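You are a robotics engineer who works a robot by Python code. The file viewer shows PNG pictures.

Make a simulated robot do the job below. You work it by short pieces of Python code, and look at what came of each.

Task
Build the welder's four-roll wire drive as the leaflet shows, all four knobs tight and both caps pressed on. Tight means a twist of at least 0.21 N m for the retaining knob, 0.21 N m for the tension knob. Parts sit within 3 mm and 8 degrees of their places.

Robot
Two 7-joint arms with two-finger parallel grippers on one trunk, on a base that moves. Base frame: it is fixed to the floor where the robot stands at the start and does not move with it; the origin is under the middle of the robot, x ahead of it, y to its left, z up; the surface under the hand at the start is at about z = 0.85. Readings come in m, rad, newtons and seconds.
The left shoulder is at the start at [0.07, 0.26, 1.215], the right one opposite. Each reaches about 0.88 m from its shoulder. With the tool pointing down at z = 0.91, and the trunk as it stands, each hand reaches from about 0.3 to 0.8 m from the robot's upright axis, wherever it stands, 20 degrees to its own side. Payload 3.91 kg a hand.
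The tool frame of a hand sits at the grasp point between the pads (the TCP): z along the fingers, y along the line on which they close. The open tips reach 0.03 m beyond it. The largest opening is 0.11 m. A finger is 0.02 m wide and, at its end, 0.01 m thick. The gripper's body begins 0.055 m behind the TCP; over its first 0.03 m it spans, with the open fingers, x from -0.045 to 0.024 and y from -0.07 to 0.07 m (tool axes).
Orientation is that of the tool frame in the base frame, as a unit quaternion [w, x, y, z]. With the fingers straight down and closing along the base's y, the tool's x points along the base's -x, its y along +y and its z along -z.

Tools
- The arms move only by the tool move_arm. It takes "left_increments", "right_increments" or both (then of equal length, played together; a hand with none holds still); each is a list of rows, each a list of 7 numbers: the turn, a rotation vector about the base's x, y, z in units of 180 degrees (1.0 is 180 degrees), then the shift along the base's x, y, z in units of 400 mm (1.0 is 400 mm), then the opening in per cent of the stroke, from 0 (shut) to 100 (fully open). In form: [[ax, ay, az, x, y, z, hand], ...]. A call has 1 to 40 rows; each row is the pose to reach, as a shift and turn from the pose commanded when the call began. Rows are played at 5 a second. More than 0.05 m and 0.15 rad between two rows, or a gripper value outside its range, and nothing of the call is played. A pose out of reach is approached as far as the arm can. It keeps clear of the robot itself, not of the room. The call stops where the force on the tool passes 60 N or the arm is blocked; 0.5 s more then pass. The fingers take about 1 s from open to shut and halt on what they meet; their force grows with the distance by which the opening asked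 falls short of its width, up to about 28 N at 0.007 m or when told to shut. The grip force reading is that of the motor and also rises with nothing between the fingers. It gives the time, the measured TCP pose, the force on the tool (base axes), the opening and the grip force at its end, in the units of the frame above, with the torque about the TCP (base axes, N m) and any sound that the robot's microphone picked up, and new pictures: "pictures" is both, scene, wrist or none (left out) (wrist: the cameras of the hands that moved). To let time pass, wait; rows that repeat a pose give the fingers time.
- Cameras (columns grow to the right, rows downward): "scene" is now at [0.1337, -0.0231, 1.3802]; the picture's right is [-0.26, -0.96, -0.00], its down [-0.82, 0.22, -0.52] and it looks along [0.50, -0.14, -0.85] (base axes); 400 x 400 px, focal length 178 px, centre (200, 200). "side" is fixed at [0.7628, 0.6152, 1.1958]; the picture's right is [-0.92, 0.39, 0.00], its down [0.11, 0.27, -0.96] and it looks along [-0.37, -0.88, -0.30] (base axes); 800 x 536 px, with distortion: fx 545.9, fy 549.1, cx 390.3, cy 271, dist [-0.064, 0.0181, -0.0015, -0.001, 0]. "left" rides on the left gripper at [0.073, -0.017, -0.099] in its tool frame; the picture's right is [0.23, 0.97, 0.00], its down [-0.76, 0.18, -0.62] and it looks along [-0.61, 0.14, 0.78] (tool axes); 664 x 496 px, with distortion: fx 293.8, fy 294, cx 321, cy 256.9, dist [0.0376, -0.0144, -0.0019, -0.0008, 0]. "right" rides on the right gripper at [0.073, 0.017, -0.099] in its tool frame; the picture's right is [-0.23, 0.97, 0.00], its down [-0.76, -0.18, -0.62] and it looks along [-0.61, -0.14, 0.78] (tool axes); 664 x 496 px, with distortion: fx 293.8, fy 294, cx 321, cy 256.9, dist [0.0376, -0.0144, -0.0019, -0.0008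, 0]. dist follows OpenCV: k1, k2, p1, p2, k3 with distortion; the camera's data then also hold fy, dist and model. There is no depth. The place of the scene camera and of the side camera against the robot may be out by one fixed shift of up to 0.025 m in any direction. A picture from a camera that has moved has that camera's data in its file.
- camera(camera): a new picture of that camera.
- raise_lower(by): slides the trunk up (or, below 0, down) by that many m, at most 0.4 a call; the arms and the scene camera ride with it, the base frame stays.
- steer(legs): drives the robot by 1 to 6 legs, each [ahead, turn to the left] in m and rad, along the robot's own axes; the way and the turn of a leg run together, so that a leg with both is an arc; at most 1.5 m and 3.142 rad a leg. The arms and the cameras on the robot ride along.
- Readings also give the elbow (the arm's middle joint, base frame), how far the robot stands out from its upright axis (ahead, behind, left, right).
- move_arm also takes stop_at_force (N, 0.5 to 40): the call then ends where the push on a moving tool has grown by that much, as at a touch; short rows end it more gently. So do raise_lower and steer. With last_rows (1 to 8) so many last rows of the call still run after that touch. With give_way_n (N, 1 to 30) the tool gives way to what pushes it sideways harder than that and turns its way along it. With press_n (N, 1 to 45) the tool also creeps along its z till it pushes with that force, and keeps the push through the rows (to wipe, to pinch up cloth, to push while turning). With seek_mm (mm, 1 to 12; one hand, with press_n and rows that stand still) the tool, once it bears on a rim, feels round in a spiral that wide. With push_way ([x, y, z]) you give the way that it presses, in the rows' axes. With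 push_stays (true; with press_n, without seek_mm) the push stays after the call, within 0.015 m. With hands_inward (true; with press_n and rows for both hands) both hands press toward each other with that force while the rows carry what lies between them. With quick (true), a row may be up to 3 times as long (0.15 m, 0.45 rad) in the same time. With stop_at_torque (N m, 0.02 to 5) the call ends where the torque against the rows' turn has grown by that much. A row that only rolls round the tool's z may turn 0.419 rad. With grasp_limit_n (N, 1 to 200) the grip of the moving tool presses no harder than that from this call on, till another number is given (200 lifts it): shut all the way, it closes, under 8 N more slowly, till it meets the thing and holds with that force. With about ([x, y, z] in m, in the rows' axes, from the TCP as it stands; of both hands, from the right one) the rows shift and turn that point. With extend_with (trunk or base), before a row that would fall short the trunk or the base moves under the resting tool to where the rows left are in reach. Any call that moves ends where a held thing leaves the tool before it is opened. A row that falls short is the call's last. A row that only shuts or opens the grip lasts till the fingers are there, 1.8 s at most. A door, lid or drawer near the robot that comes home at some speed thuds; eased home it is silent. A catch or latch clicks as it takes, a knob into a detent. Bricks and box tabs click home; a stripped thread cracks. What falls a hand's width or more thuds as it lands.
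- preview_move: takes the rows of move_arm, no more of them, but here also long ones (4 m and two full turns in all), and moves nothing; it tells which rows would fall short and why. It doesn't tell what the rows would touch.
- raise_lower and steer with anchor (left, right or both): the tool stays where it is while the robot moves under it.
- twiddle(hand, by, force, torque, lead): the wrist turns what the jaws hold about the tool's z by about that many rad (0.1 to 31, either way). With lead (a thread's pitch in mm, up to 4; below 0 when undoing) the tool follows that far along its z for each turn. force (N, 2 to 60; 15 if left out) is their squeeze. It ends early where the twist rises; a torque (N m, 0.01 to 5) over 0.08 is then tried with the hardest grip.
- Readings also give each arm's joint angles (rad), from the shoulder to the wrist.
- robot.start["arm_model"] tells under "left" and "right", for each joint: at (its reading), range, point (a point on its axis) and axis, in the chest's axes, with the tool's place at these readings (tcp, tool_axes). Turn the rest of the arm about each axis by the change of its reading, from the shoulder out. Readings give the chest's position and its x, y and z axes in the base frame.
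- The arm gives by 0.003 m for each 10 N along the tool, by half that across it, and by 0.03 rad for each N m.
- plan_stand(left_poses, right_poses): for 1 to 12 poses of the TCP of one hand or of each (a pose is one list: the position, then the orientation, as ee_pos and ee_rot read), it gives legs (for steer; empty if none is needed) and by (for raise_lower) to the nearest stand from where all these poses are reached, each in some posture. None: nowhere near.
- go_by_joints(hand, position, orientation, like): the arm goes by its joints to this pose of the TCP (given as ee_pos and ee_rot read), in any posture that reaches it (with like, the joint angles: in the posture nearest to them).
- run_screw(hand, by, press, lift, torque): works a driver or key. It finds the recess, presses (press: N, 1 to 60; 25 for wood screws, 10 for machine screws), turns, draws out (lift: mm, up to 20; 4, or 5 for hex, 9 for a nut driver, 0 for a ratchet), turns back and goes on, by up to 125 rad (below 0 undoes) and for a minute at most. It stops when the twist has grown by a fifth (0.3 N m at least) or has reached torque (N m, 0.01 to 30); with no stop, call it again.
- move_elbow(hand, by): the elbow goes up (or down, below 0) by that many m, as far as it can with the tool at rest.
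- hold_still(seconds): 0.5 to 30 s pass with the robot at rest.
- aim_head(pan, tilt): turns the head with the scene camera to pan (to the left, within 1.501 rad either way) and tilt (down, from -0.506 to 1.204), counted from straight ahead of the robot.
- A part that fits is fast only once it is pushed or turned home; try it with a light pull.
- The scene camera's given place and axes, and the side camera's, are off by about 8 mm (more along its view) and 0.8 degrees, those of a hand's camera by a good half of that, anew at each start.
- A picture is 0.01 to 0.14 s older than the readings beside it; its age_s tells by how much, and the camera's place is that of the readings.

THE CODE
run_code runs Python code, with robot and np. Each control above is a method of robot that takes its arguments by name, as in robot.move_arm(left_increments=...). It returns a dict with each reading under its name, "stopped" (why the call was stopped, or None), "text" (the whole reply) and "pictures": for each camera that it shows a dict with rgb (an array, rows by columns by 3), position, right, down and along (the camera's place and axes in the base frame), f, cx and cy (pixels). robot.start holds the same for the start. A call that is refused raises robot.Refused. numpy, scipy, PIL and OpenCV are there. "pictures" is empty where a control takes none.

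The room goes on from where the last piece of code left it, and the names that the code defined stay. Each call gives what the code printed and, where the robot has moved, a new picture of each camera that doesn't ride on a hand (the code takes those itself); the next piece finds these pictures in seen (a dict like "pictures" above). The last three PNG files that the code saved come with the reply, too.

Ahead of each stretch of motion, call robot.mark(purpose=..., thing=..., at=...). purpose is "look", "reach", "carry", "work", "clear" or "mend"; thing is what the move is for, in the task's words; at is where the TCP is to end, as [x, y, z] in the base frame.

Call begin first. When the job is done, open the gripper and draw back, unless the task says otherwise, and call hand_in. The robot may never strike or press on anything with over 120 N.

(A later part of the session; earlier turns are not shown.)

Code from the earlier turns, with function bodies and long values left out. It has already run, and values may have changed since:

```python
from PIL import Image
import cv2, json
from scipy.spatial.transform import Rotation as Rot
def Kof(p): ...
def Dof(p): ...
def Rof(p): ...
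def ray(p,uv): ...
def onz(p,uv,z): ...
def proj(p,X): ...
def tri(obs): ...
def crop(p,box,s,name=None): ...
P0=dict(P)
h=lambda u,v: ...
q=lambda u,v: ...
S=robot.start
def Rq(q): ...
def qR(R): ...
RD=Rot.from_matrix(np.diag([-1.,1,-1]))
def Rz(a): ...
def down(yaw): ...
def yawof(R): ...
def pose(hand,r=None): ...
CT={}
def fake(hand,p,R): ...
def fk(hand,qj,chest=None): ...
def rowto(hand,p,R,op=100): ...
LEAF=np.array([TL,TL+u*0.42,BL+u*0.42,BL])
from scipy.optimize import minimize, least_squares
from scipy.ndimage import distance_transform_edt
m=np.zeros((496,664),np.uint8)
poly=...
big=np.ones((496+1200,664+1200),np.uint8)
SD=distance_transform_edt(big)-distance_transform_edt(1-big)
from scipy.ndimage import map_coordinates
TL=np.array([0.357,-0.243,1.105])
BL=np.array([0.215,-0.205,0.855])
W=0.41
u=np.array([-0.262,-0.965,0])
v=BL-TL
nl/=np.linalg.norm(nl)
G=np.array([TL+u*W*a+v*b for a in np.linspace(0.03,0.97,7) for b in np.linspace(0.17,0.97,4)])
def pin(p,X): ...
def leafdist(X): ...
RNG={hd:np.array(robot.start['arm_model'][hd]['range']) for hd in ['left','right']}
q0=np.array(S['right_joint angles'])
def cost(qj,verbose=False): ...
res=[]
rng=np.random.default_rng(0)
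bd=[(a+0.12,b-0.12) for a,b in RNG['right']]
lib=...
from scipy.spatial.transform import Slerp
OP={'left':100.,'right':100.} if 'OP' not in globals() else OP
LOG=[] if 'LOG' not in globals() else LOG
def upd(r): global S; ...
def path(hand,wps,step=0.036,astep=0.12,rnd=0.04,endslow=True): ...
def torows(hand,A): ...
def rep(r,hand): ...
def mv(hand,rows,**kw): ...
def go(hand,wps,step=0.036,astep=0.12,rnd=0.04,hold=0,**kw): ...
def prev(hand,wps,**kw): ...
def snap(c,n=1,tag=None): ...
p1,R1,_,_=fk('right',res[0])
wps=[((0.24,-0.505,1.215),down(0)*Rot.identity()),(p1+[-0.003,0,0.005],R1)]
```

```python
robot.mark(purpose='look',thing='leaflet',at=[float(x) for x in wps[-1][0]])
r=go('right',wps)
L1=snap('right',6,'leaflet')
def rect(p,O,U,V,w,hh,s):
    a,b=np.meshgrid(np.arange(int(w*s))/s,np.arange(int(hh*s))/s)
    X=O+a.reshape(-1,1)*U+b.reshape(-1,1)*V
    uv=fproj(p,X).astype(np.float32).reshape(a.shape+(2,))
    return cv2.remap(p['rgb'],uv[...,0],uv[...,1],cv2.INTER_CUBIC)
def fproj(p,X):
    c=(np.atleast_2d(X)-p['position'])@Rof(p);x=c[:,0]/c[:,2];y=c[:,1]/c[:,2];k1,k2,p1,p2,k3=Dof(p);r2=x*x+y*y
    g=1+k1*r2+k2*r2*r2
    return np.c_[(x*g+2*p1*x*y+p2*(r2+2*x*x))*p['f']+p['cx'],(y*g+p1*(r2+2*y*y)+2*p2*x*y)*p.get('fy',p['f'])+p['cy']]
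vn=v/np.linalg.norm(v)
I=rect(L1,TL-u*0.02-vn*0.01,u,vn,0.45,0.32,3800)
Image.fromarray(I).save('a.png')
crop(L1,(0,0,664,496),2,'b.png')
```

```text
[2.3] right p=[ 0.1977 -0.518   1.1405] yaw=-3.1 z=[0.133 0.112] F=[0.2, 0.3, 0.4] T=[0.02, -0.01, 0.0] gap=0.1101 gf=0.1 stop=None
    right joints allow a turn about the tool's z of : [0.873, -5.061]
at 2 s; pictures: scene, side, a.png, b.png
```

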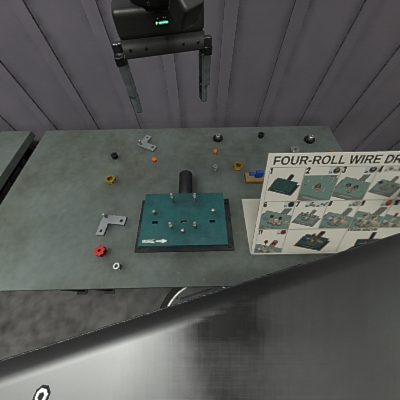

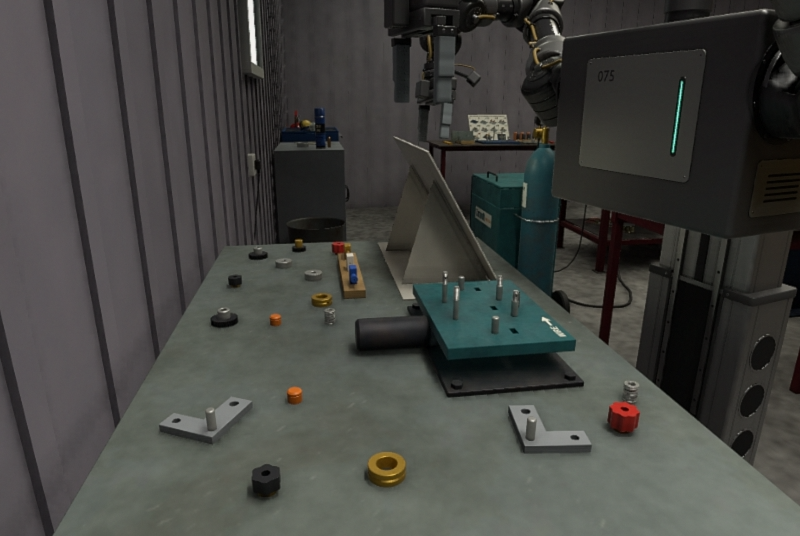

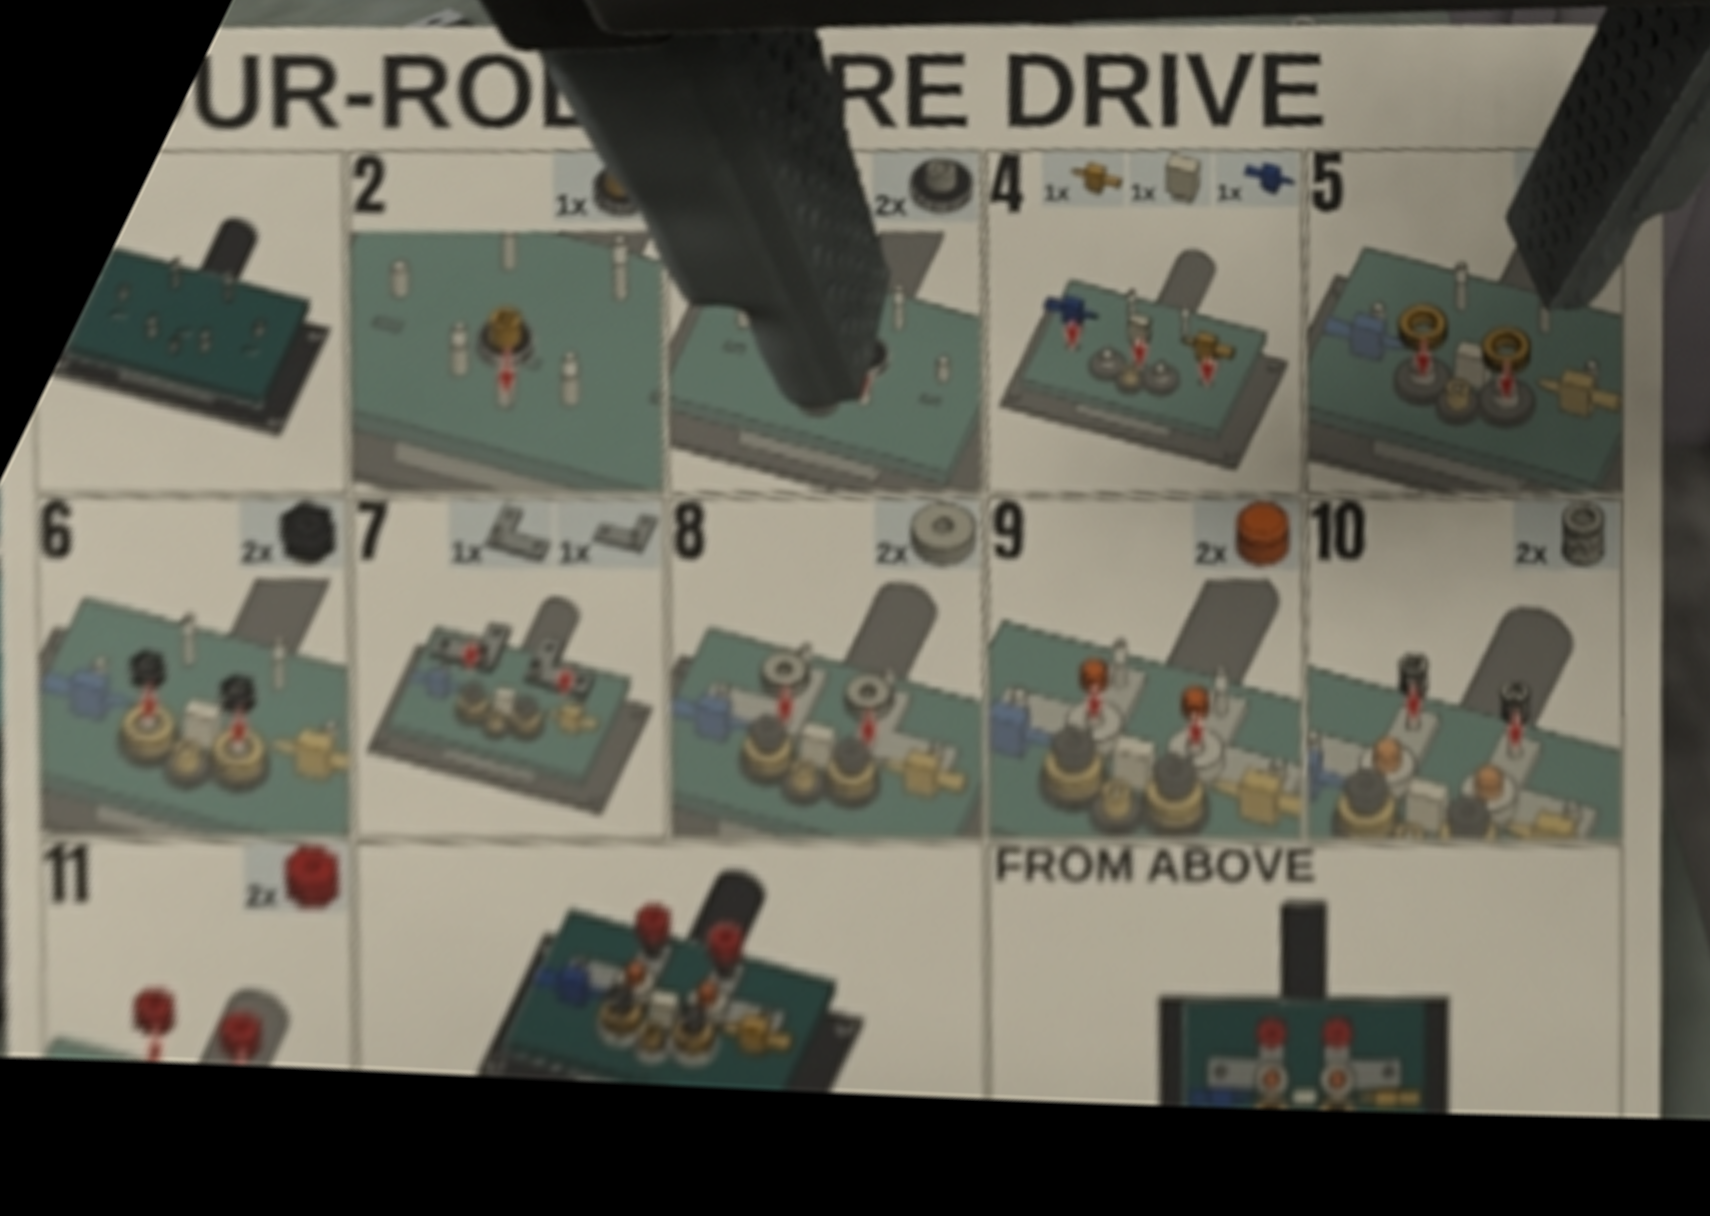

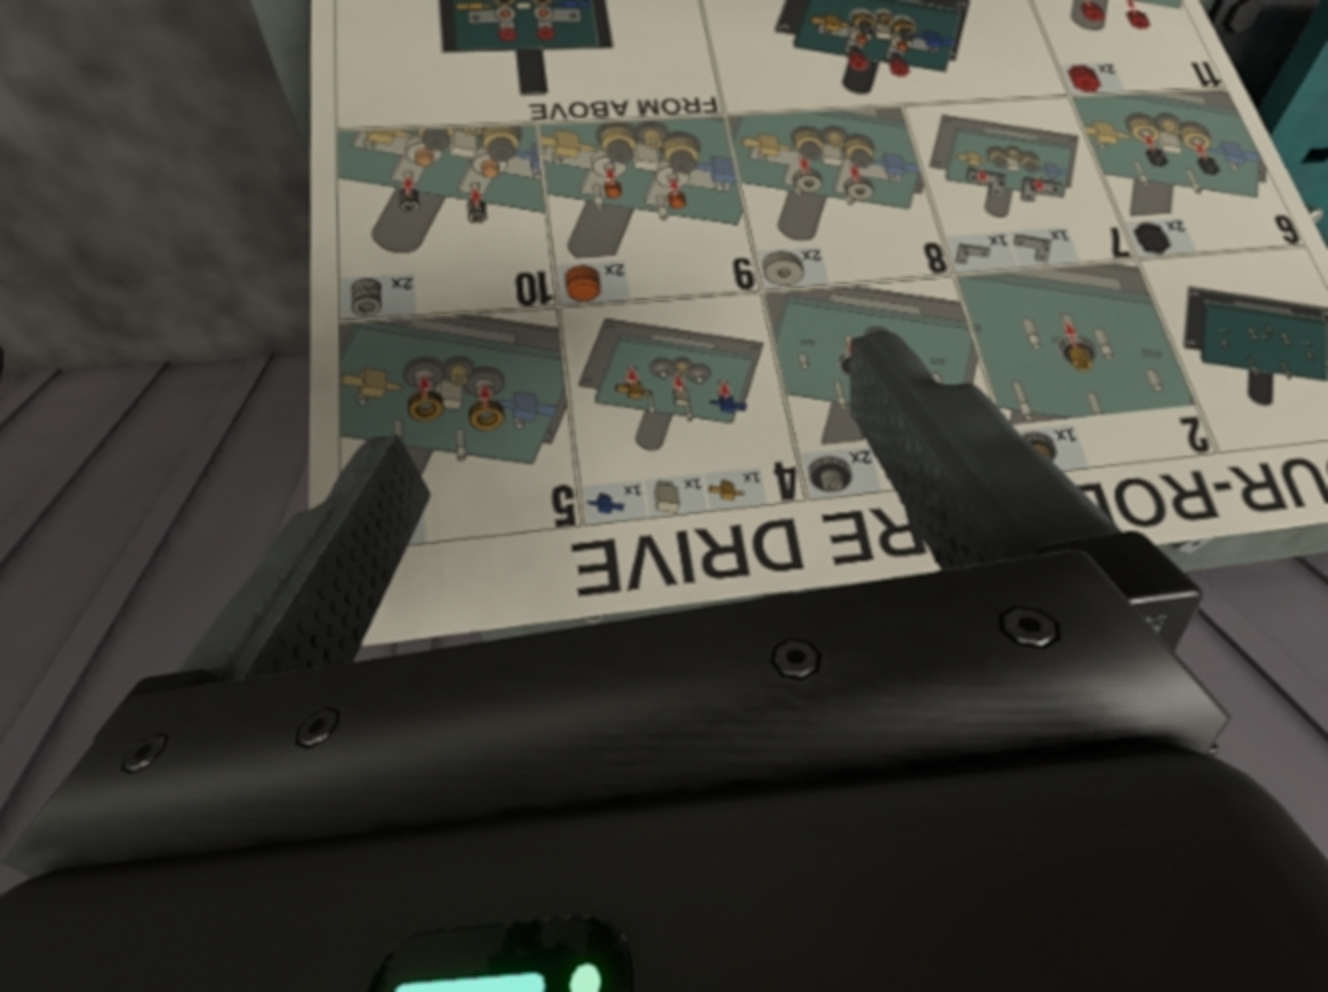

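```python
O=TL-u*0.02-vn*0.01
def lz(x0,y0,x1,y1,s):
    I=rect(L1,O+u*x0/3800+vn*y0/3800,u,vn,(x1-x0)/3800,(y1-y0)/3800,3800*s).astype(float)
    I=I+1.2*(I-cv2.GaussianBlur(I,(0,0),3.5*s)); return Image.fromarray(np.clip(I*1.3,0,255).astype(np.uint8))
lz(980,145,1630,500,2.6).save('a.png')
lz(30,490,990,840,1.8).save('b.png')
lz(460,850,1480,1120,1.7).save('c.png')
```

```text
at 2 s; pictures: a.png, b.png, c.png
```

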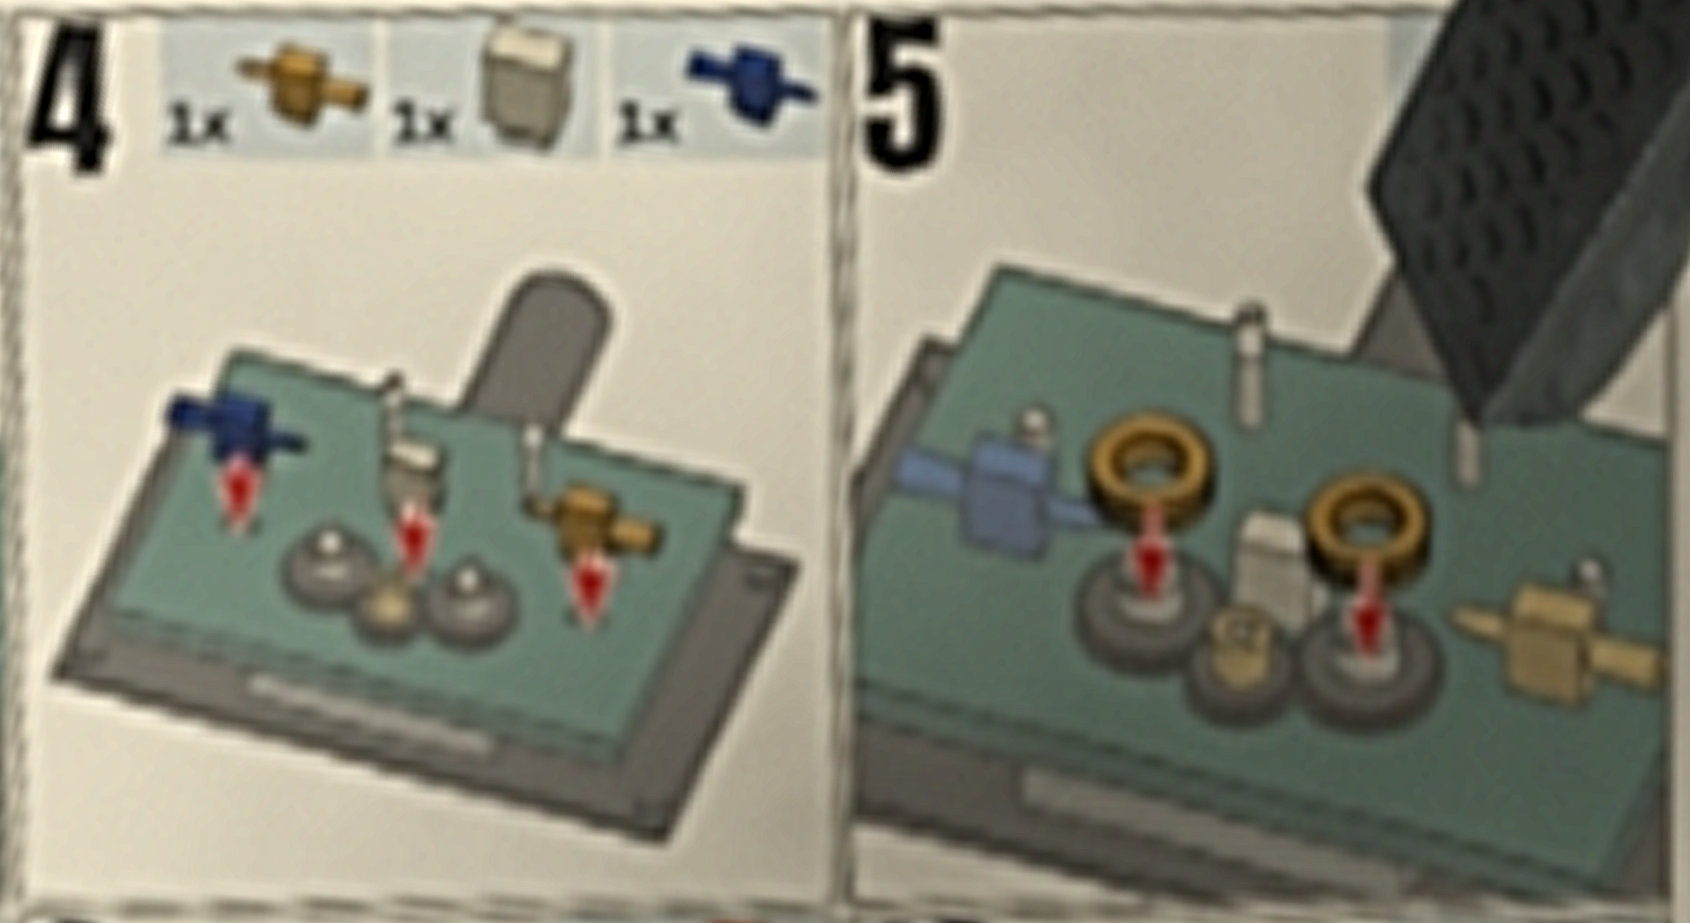

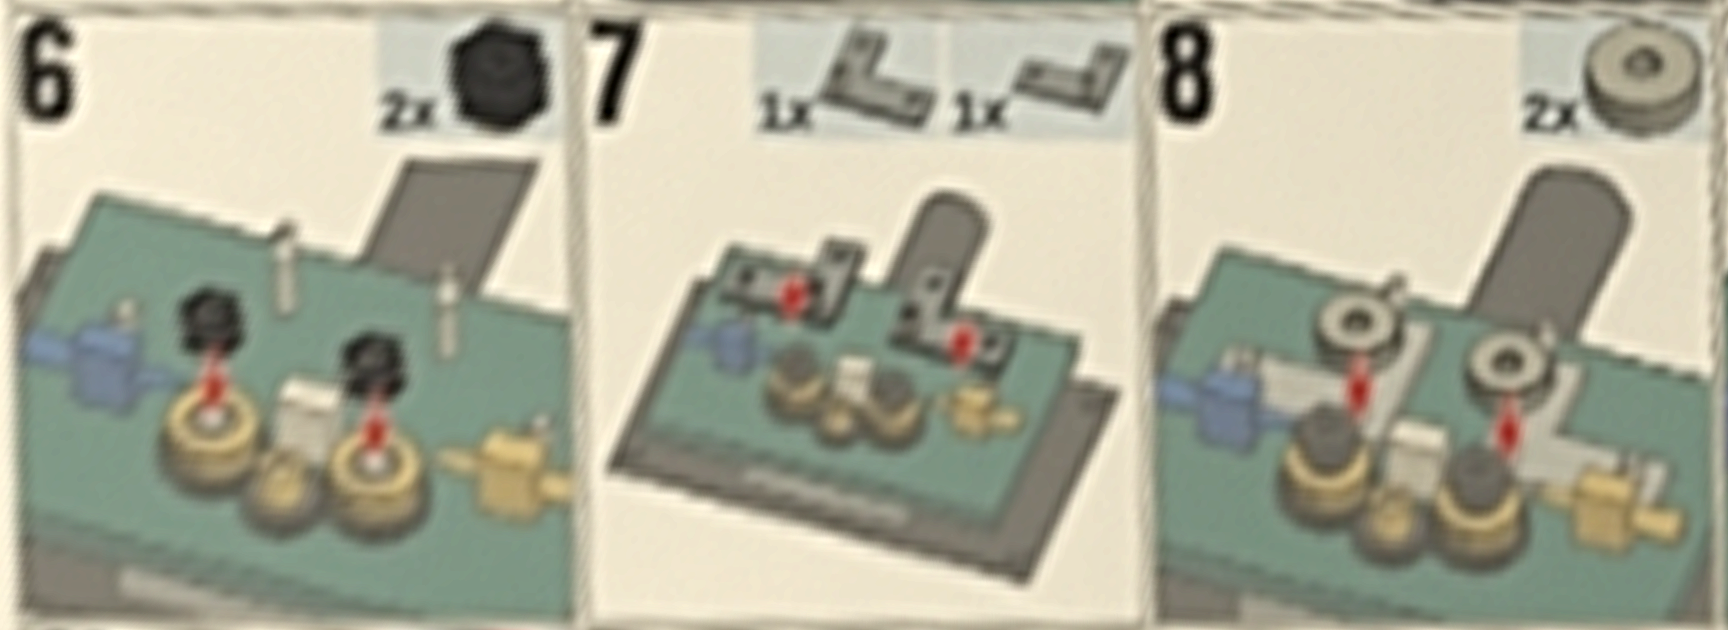

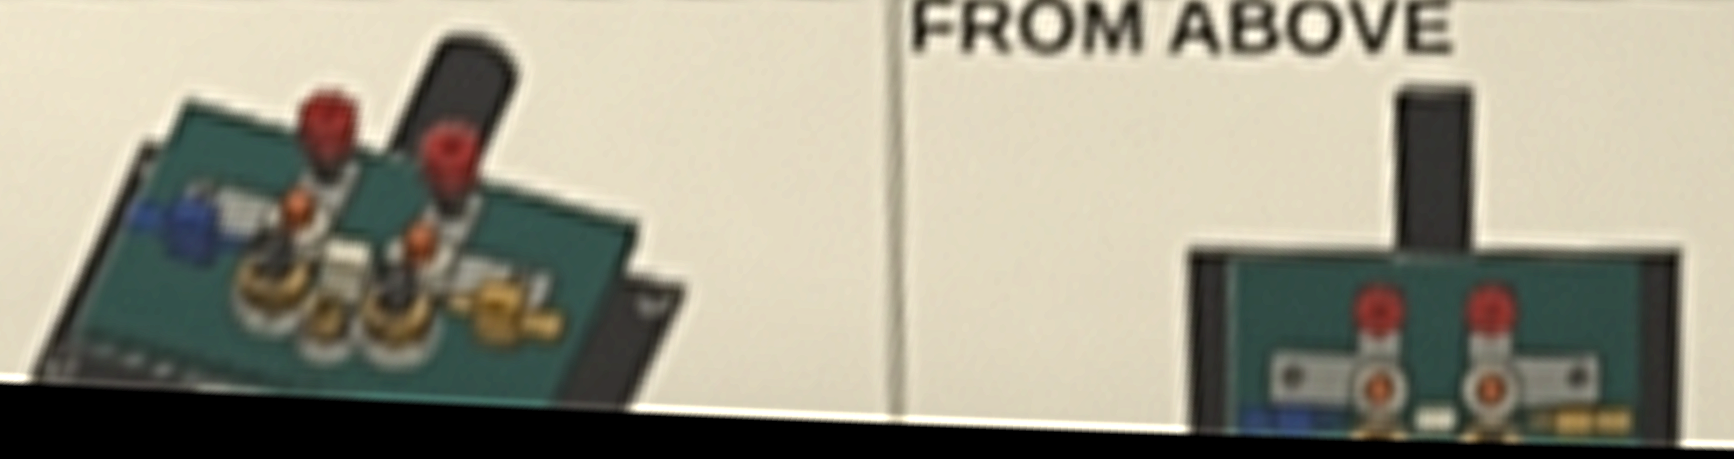

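```python
for p in LOG:
    print(p['cam'],p['tp'],p['position'],p['tR'].inv().apply(p['position']-p['tp']),(Rot.from_matrix(p['tR'].inv().as_matrix()@Rof(p)).as_rotvec()))
print(wps[-1][0],qR(wps[-1][1]))
for i in range(3):
    r=robot.camera(camera='left');print(r['pictures']['left']['position'],r['pictures']['left']['right'],r['pictures']['left']['down'],r.keys())
print(S['text'])
print(fk('right',S['right_joint angles'],S['chest position'])[0],fk('left',S['left_joint angles'],S['chest position'])[0])
Ll=snap('left',6); Ls=snap('side',6); Lc=snap('scene',6)
crop(P0['right'],(200,100,470,270),6,'a.png')
crop(Ll,(200,0,600,290),4,'b.png')
```

```text
left [ 0.4539 -0.0501  1.224 ] [ 0.3817 -0.0695  1.3231] [ 0.0722 -0.0195 -0.0991] [-0.569  -0.4518  1.2834]
right [ 0.3665 -0.4623  1.2323] [ 0.2918 -0.4467  1.3316] [ 0.0747  0.0159 -0.0993] [-0.4795 -0.6056  1.7261]
right [ 0.1977 -0.518   1.1405] [ 0.1123 -0.5098  1.2316] [ 0.0736  0.015  -0.1001] [-0.4787 -0.603   1.7241]
[ 0.1988 -0.5202  1.1425] [np.float64(0.065327466068762), np.float64(0.025148862680912803), np.float64(0.995811239294863), np.float64(0.05882034152332239)]
[ 0.3822 -0.0693  1.3229] [-0.2285  0.9736 -0.0012] [0.76   0.1791 0.6247] dict_keys(['stopped', 'text', 'taken', 'pictures'])
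[ 0.3822 -0.0693  1.3229] [-0.2285  0.9736 -0.0012] [0.76   0.1791 0.6247] dict_keys(['stopped', 'text', 'taken', 'pictures'])
[ 0.3822 -0.0693  1.3229] [-0.2285  0.9736 -0.0012] [0.76   0.1791 0.6247] dict_keys(['stopped', 'text', 'taken', 'pictures'])
clock: 2.3
left_ee_pos: [0.4543, -0.05, 1.2238]
left_ee_rot: [0.0, 0.001, 1.0, 0.0]
left_contact_force: [0.2, -0.3, -0.4]
left_wrist_torque: [-0.02, 0.04, 0.04]
left_finger_gap: 0.11
left_finger_force: 0.1
left_joint angles: [2.595, -0.194, -2.18, 1.522, -0.705, 1.031, -2.838]
left_elbow: [0.2764, 0.1631, 1.5175]
right_ee_pos: [0.1977, -0.518, 1.1405]
right_ee_rot: [0.065, 0.027, 0.996, 0.058]
right_contact_force: [0.2, 0.3, 0.4]
right_wrist_torque: [0.02, -0.01, 0.0]
right_finger_gap: 0.1101
right_finger_force: 0.1
right_joint angles: [0.794, 2.328, -0.585, 2.393, -1.196, 0.639, 2.119]
right_elbow: [-0.089, -0.5452, 1.4065]
right joints allow a turn about the tool's z of: [0.873, -5.061]
trunk travel left (down, up): [-0.725, 0.215]
robot x, y, heading: [-0.0019, -0.0016, 0.002]
stands out: [0.505, 0.284, 0.327, 0.626]
chest position: [-0.0001, -0.0001, 1.2153]
chest axes: [[1.0, 0.0, -0.0004], [0.0, 1.0, 0.0], [0.0004, 0.0, 1.0]]
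head pan, tilt: [-0.265, 1.025]
[ 0.1968 -0.519   1.1422] [ 0.4544 -0.0508  1.2254]
at 2 s; pictures: a.png, b.png
```

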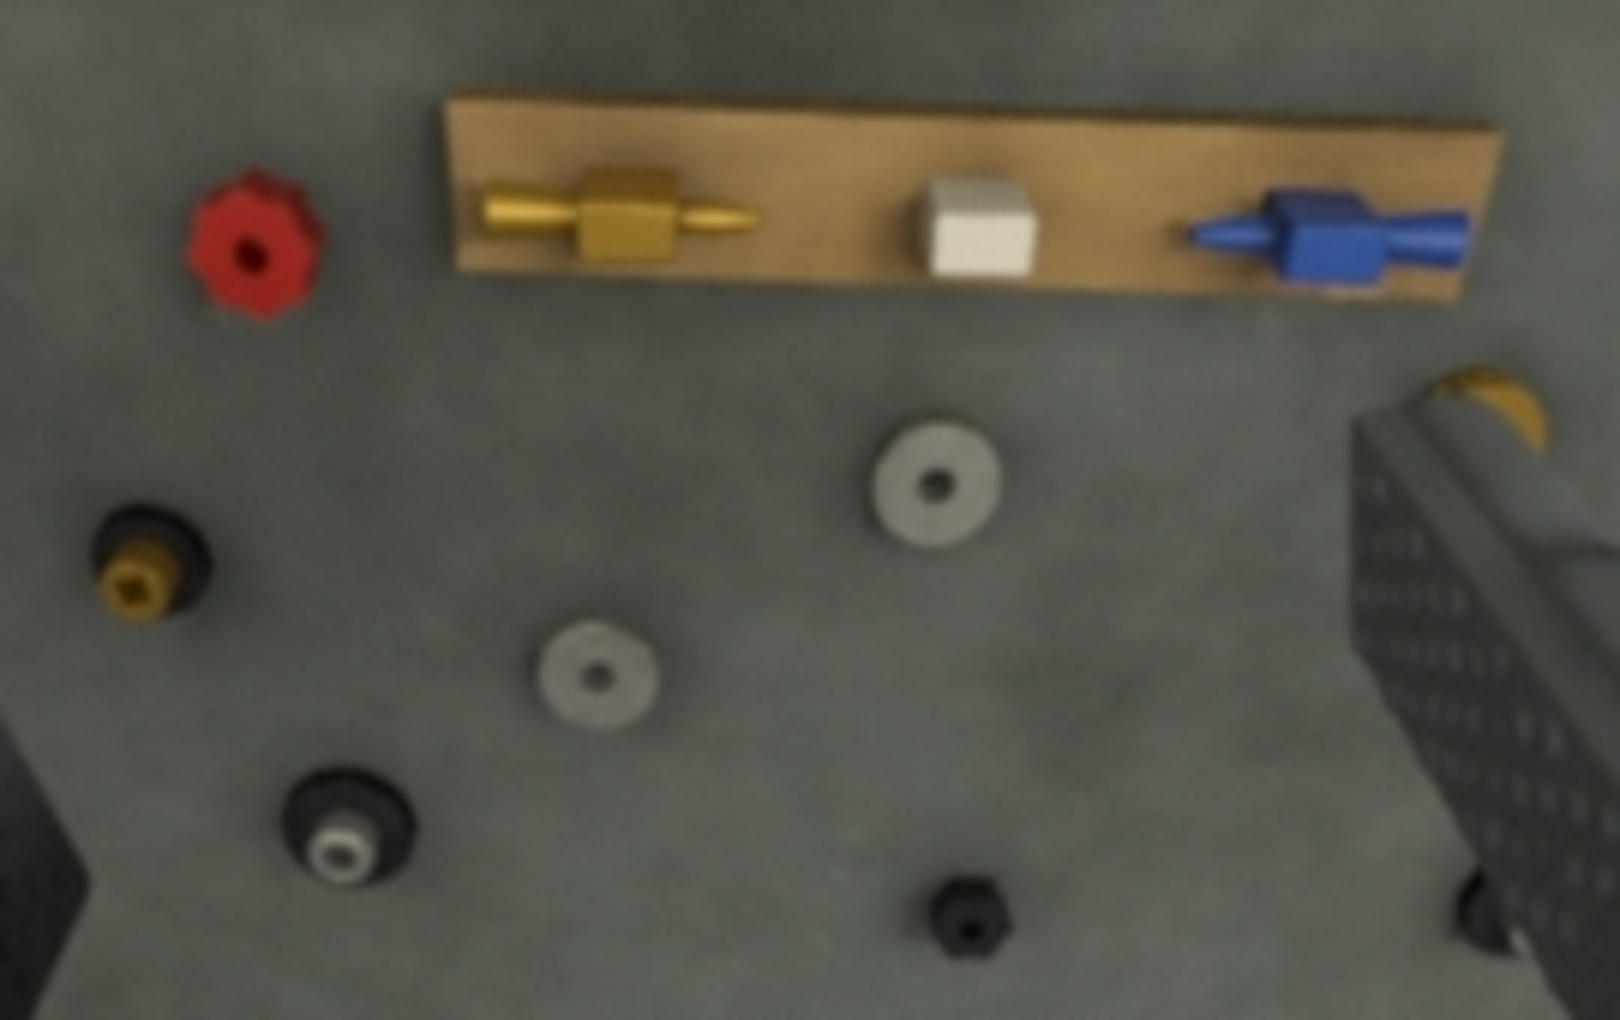

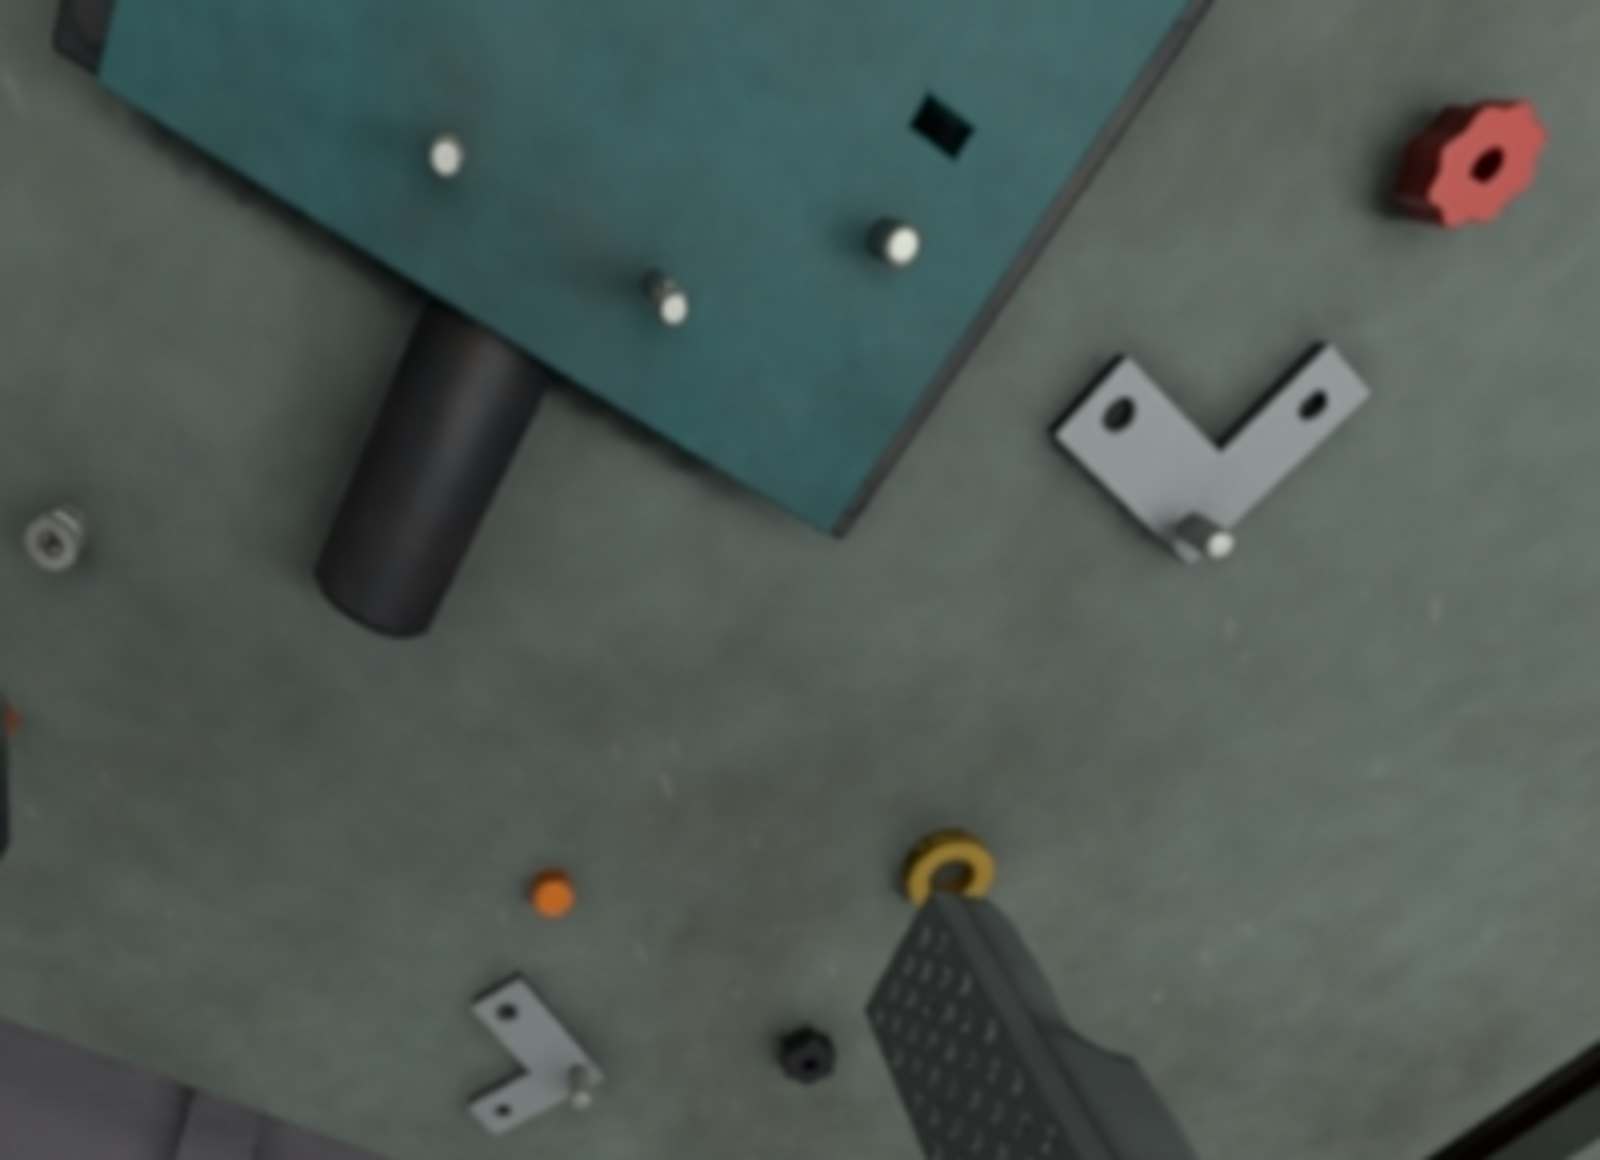

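```python
from PIL import ImageDraw
NOM={'left':np.array([0.073,-0.017,-0.099]),'right':np.array([0.073,0.017,-0.099])}
def toolcam(hand,t=None,M=None):
    d=dict(P0[hand]);M=CT[hand][1] if M is None else M
    d.update(position=NOM[hand] if t is None else t,right=M[:,0],down=M[:,1],along=M[:,2]);return d
def zoom(p,c,r,s,marks=(),gain=1.0,grid=True,lines=(),gam=1.0):
    x0=int(round(c[0]-r));y0=int(round(c[1]-r))
    I=crop(p,(x0,y0,x0+2*r,y0+2*r),s); I=Image.fromarray(np.clip(255*(np.array(I)/255.*gain)**gam,0,255).astype(np.uint8)); d=ImageDraw.Draw(I)
    T=lambda m:((m[0]-x0+0.5)*s,(m[1]-y0+0.5)*s)
    if grid:
        for x in range((x0//10+1)*10,x0+2*r,10): X=(x-x0+0.5)*s;d.line([X,0,X,8],fill='yellow');d.text((X+2,8),str(x),fill='yellow')
        for y in range((y0//10+1)*10,y0+2*r,10): Y=(y-y0+0.5)*s;d.line([0,Y,8,Y],fill='yellow');d.text((10,Y-5),str(y),fill='yellow')
    for m in marks:
        X,Y=T(m);d.ellipse([X-1.5,Y-1.5,X+1.5,Y+1.5],fill='red')
    for L in lines: d.line([T(m) for m in L],fill=(0,255,255),width=1)
    return I
def sheet(ims,name,cols=2):
    w=max(i.width for i in ims);hh=max(i.height for i in ims);rows=(len(ims)+cols-1)//cols
    I=Image.new('RGB',(w*cols,hh*rows))
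    for k,i in enumerate(ims): I.paste(i,((k%cols)*w,(k//cols)*hh))
    I.save(name)
ims=[]
for hd,p in [('right',L1),('left',Ll)]:
    tc=toolcam(hd)
    for sg in (-1,1):
        X=np.array([(0.01,sg*0.055,-0.03),(0.01,sg*0.055,0.03),(-0.01,sg*0.055,0.03),(-0.01,sg*0.055,-0.03)])
        uv=fproj(tc,X);print(hd,sg,uv[1:3])
        ims.append(zoom(p,uv[1:3].mean(0)+[0,10],40,10,lines=[uv],gain=1.6,gam=0.8))
sheet(ims,'a.png')
```

```text
right -1 [[210.8672 217.5565]
 [227.8237 248.3982]]
right 1 [[435.0715 168.8341]
 [434.6516 207.2392]]
left -1 [[206.9781 168.627 ]
 [207.3991 207.0706]]
left 1 [[431.1952 217.6385]
 [414.2677 248.4391]]
at 2 s; pictures: a.png
```

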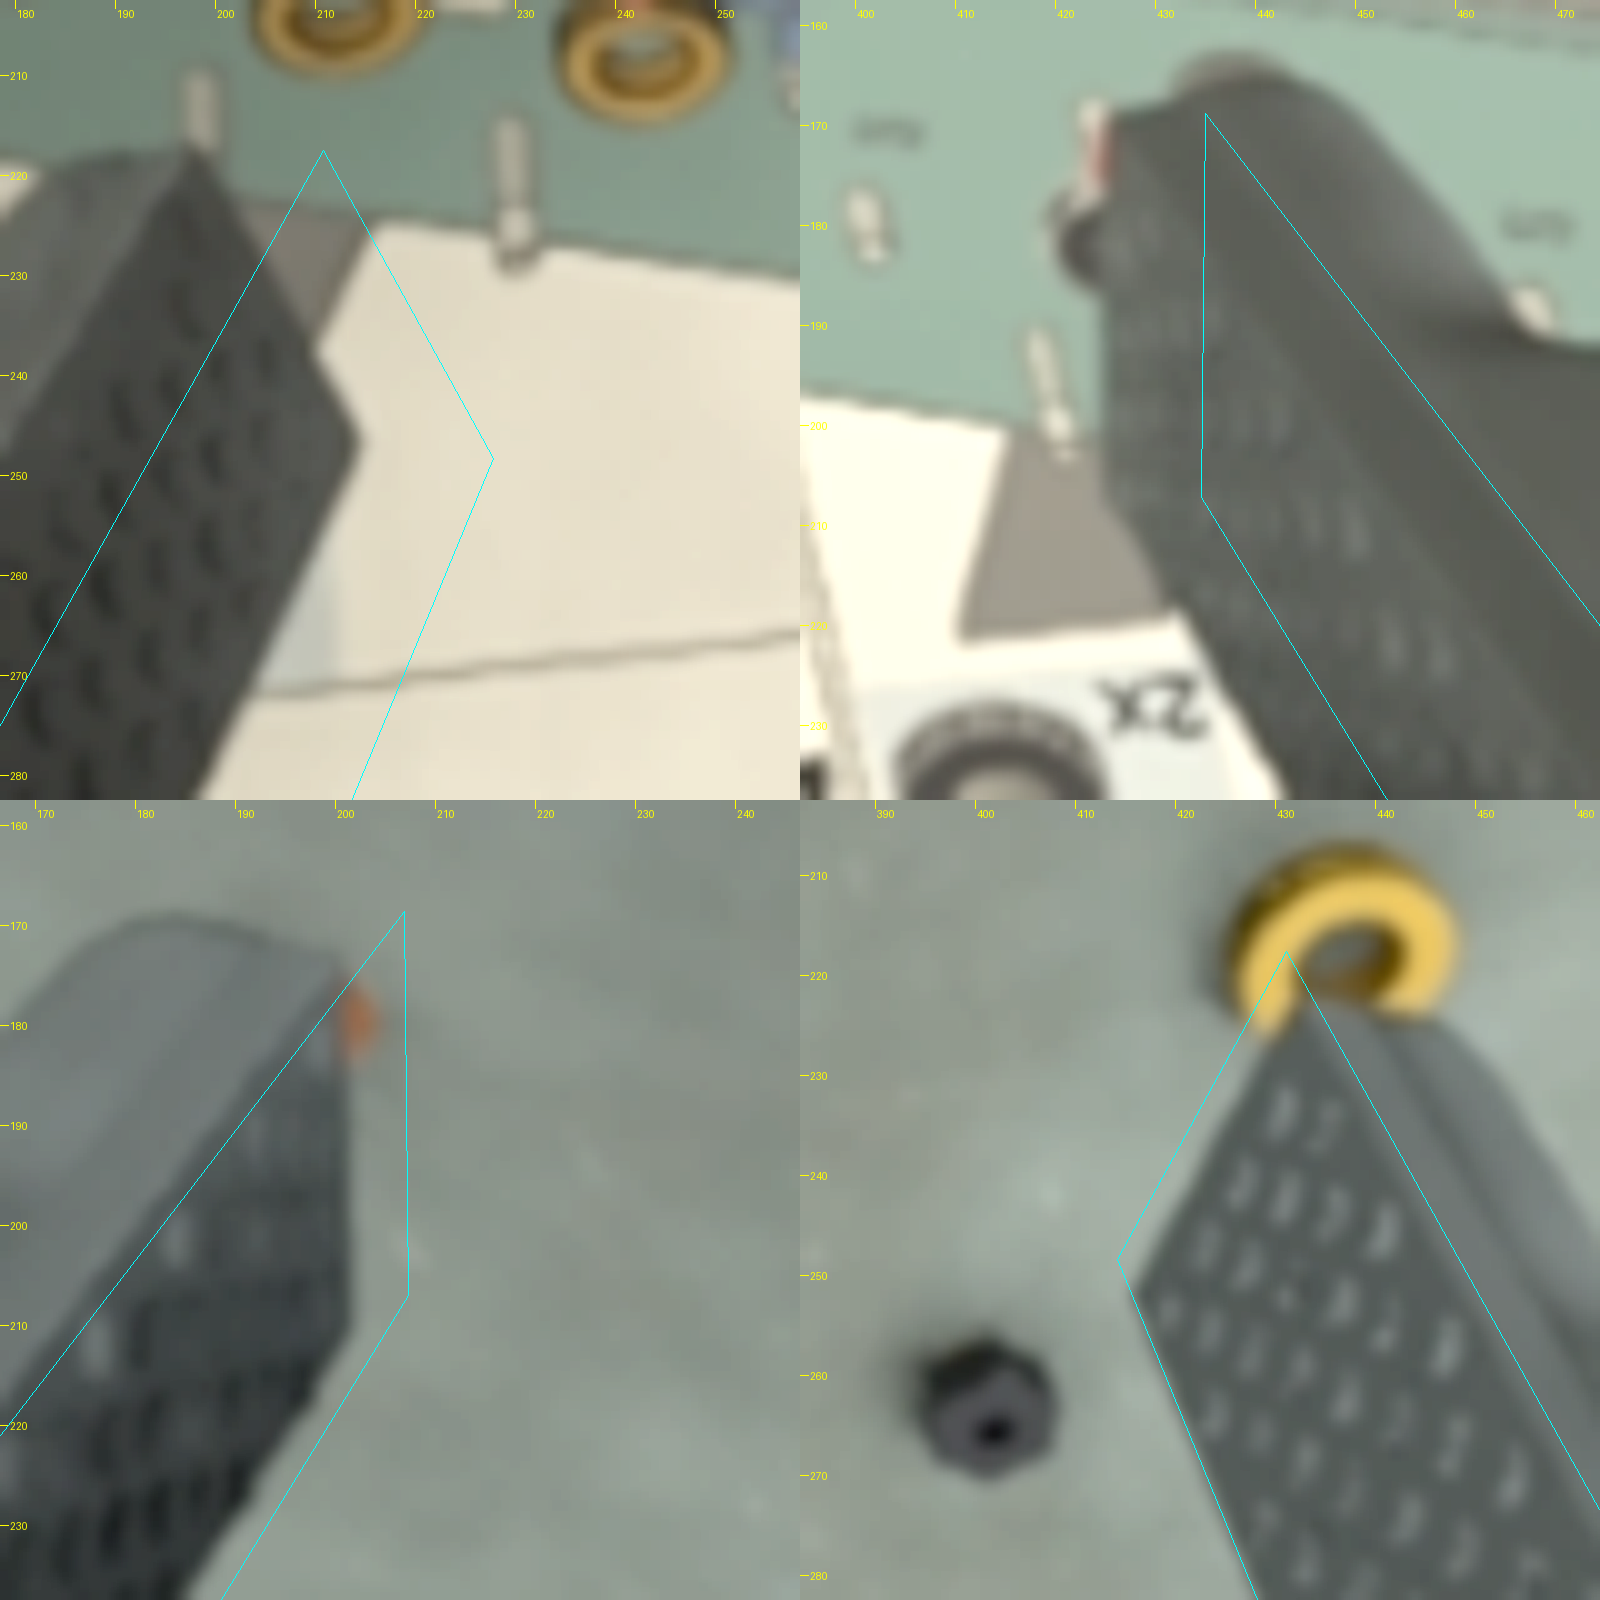

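```python
FO={'right':[((0.01,-0.055,0.03),(198.0,217.3)),((-0.01,-0.055,0.03),(215.0,246.7)),((0.01,0.055,0.03),(425.3,169.1)),((-0.01,0.055,0.03),(424.6,206.7))],
    'left':[((0.01,-0.055,0.03),(201.0,173.3)),((-0.01,-0.055,0.03),(201.8,210.5)),((0.01,0.055,0.03),(432.2,222.5)),((-0.01,0.055,0.03),(415.6,252.2))]}
HE={}
for hd in FO:
    X=np.array([a for a,b in FO[hd]]);U=np.array([b for a,b in FO[hd]])
    def f(x):
        tc=toolcam(hd,NOM[hd]+x[:3],Rot.from_rotvec(x[3:6]).as_matrix()@CT[hd][1])
        return np.r_[(fproj(tc,X)-U).ravel()/0.4,x[:3]/0.004,x[3:6]/0.005]
    r=least_squares(f,np.zeros(6),x_scale=0.001);print(hd,r.x,r.fun[:8]*0.4)
    HE[hd]=(NOM[hd]+r.x[:3],Rot.from_rotvec(r.x[3:6]).as_matrix()@CT[hd][1])
def cal(p):
    hd=p['cam'];t,M=HE[hd];d=dict(p);M=p['tR'].as_matrix()@M
    d.update(position=p['tp']+p['tR'].apply(t),right=M[:,0],down=M[:,1],along=M[:,2]);return d
cr=cal(P0['right']);cl=cal(Ll)
a6=lambda x,y:(200+x/6-0.5,100+y/6-0.5); b4=lambda x,y:(200+x/4-0.5,y/4-0.5)
print('cap1',tri([(cl,b4(553,897)),(cr,h(1254,398))]))
print('knob',tri([(cl,h(98,346)),(cr,a6(969,928))]))
print('proll',tri([(cl,h(42,120)),(cr,a6(936,485))]))
print('spring',tri([(cl,b4(52,542)),(cr,h(1010,341))]))
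print('arm hole',tri([(cl,b4(507,1012)),(cr,h(1219,465))]))
for n,uv,z in [('pinion',a6(135,589),0.875),('carrier1',a6(340,856),0.868),('red',a6(252,255),0.872),('brass',a6(627,232),0.895),('white',a6(982,243),0.895),('blue',a6(1333,257),0.895)]:
    print(n,onz(cr,uv,z))
print('pinion',tri([(Ls,(180+713/6-0.5,220+118/6-0.5)),(cr,a6(135,589))]))
print('proll',tri([(Ls,(180+800/6-0.5,220+314/6-0.5)),(cr,a6(936,485))]))
```

```text
right [-0.0018  0.0045  0.0022 -0.0001 -0.0053 -0.0076] [-0.3484 -0.9449  0.7492  1.0623 -0.5211 -0.6464  0.26    0.6747]
left [ 0.0003  0.0012  0.0052 -0.0004 -0.0041  0.0026] [ 0.0158 -0.9457  0.3281  1.0031  0.2067 -0.7116 -0.6039  0.7983]
cap1 (array([0.6617, 0.0301, 0.8555]), [array([-0.1,  0.4]), array([ 0.1, -0.4])])
knob (array([ 0.6709, -0.442 ,  0.8652]), [array([-0.3,  0.8]), array([-0. , -0.6])])
proll (array([ 0.5149, -0.4294,  0.8607]), [array([-0.2,  0.8]), array([ 0. , -0.6])])
spring (array([ 0.5504, -0.1915,  0.8657]), [array([-0.3,  0.9]), array([ 0.1, -0.9])])
arm hole (array([0.7315, 0.025 , 0.8572]), [array([-0.2,  0.6]), array([ 0. , -0.6])])
pinion [ 0.4902 -0.6559  0.875 ]
carrier1 [ 0.5955 -0.636   0.868 ]
red [ 0.4122 -0.5888  0.872 ]
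brass [ 0.4206 -0.4927  0.895 ]
white [ 0.4419 -0.4108  0.895 ]
blue [ 0.4642 -0.3295  0.895 ]
pinion (array([ 0.4802, -0.6485,  0.8837]), [array([-2.3, -1.2]), array([ 0.2, -3.8])])
proll (array([ 0.5051, -0.4275,  0.8681]), [array([-3.2, -1.3]), array([ 0.8, -4.4])])
at 2 s; pictures: none, as the robot has not moved
```

```python
# refine the fixed cameras against hand-camera points later; rough list now
parts=dict(pinion=('right',(0.489,-0.655)),carrier1=('right',(0.5955,-0.636)),knobR=('right',(0.671,-0.442)),brass=('right',(0.4206,-0.4927)),redR=('right',(0.412,-0.589)))
for n,uv,z in [('carrier2',q(873,543),0.868),('cap2',q(861,604),0.862),('roll2',q(953,660),0.862),('springL',q(465,1064),0.872)]:
    print(n,onz(Lc,uv,z))
for n,uv,z in [('cap1',q(617,636),0.862),('springR',q(861,666),0.872),('redL',q(398,1002),0.872)]: print('scene',n,onz(Lc,uv,z))
for n,uv,z in [('armF pivot',b4(507,1012),0.857),('armF stud',b4(503,1110),0.857),('armF pin',b4(581,1099),0.879),('armN pivot',b4(1119,413),0.857),('armN stud',b4(1312,404),0.857),('armN pin',b4(1220,544),0.879),('knobL',b4(810,1063),0.868),('rollL',b4(951,875),0.862),('redL',b4(1487,164),0.872),('studR',b4(446,156),0.955),('studL',b4(674,307),0.955),('pivL',b4(902,244),0.93),('slotL',b4(941,126),0.91)]:
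    print(n,onz(cl,uv,z))
sa=lambda x,y:(380+x/5-0.5,240+y/5-0.5)
for n,a,b in [('studR',b4(446,156),sa(326,161)),('studL',b4(674,307),sa(384,237)),('pivL',b4(902,244),sa(578,387)),('slotL',b4(941,126),sa(670,453)),('corner',b4(832,534),sa(340,546)),('armN',b4(1119,413),sa(728,857)),('redL',b4(1487,164),sa(1223,845))]:
    print(n,tri([(cl,a),(Ls,b)]))
for n,(hd,xy) in dict(parts,armF=('left',(0.735,0.05)),cap1=('left',(0.66,0.03)),carrier2=('right',(0.69,-0.25)),carrier2L=('left',(0.69,-0.25)),knobL=('left',(0.69,0.2)),springL=('left',(0.26,0.17)),plateL=('left',(0.33,-0.06)),plateR=('right',(0.34,-0.0))).items():
    p=np.array([*xy,0.885]);print(n,robot.preview_move(**{hd+'_increments':[[float(x) for x in rowto(hd,p,down(-15 if hd=='left' else 0))]]})['text'])
```

```text
carrier2 [ 0.7302 -0.2657  0.868 ]
cap2 [ 0.6508 -0.2271  0.862 ]
roll2 [ 0.5543 -0.2899  0.862 ]
springL [0.2898 0.173  0.872 ]
scene cap1 [0.6719 0.0207 0.862 ]
scene springR [ 0.562  -0.1979  0.872 ]
scene redL [0.346  0.2181 0.872 ]
armF pivot [0.7302 0.0251 0.857 ]
armF stud [0.7951 0.0388 0.857 ]
armF pin [0.759  0.0703 0.879 ]
armN pivot [0.424  0.1707 0.857 ]
armN stud [0.4072 0.2342 0.857 ]
armN pin [0.4516 0.2176 0.879 ]
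knobL [0.7189 0.1788 0.868 ]
rollL [0.6058 0.1994 0.862 ]
redL [0.3384 0.233  0.872 ]
studR [ 0.4009 -0.0717  0.955 ]
studL [ 0.418 -0.007  0.955]
pivL [0.3931 0.0528 0.93  ]
slotL [0.3672 0.0574 0.91  ]
studR (array([ 0.3958, -0.0688,  0.9561]), [array([ 4. , -5.6]), array([-3.9, -0.4])])
studL (array([ 0.4128, -0.0039,  0.9548]), [array([ 4.4, -5.1]), array([-4.4, -0.2])])
pivL (array([0.388 , 0.0566, 0.9287]), [array([ 5.1, -4.9]), array([-4.8,  0.3])])
slotL (array([0.3616, 0.0619, 0.9075]), [array([ 5.6, -5.4]), array([-5. ,  0.6])])
corner (array([0.467 , 0.0755, 0.9073]), [array([ 3.5, -3.3]), array([-4.6, -0.3])])
armN (array([0.4183, 0.1723, 0.8617]), [array([ 4.8, -3.5]), array([-5.7,  0.5])])
redL (array([0.3336, 0.2348, 0.8772]), [array([ 7.1, -4.1]), array([-6.1,  1.7])])
pinion every row is in reach
carrier1 right hand would fall short: row 1 (row 1: joint 1 at its end (1 is at the shoulder); short by 0.053 m and 0.017 rad; another posture of the arm reaches the last pose; with extend_with the robot looks for a place from which the rows are in reach)
knobR right hand would fall short: row 1 (row 1: joint 1, 2 at its end (1 is at the shoulder); short by 0.082 m and 0.035 rad; another posture of the arm reaches the last pose; with extend_with the robot looks for a place from which the rows are in reach)
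brass every row is in reach
redR every row is in reach
armF left hand would fall short: row 1 (row 1: joint 3, 7 at its end (1 is at the shoulder); short by 0.261 m and 0.14 rad; no clear posture reaches the last pose from here; it does with the base 0.1 m ahead and 0.0 to the left; it does with the tool turned by [-0.14, -0.506, 0.0] rad about the base axes; with extend_with the robot looks for a place from which the rows are in reach)
cap1 left hand would fall short: row 1 (row 1: joint 3, 7 at its end (1 is at the shoulder); short by 0.19 m and 0.14 rad; another posture of the arm reaches the last pose; with extend_with the robot looks for a place from which the rows are in reach)
carrier2 right hand would fall short: row 1 (row 1: joint 1, 2 at its end (1 is at the shoulder); short by 0.156 m and 0.035 rad; another posture of the arm reaches the last pose; with extend_with the robot looks for a place from which the rows are in reach)
carrier2L left hand would fall short: row 1 (row 1: the arm would meet the robot's body; short by 0.413 m and 0.227 rad; no clear posture reaches the last pose from here; with extend_with the robot looks for a place from which the rows are in reach)
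knobL left hand would fall short: row 1 (row 1: joint 3, 7 at its end (1 is at the shoulder); short by 0.298 m and 0.157 rad; another posture of the arm reaches the last pose; with extend_with the robot looks for a place from which the rows are in reach)
springL left hand would fall short: row 1 (row 1: joint 4 at its end (1 is at the shoulder); short by 0.104 m and 0.052 rad; the last pose is in reach with the trunk moved by 0.05 m; with extend_with the robot looks for a place from which the rows are in reach)
plateL every row is in reach
plateR right hand would fall short: row 1 (row 1: joint 4 at its end (1 is at the shoulder); short by 0.553 m and 0.175 rad; the last pose is in reach with the trunk moved by 0.05 m; with extend_with the robot looks for a place from which the rows are in reach)
at 2 s; pictures: scene, side
```

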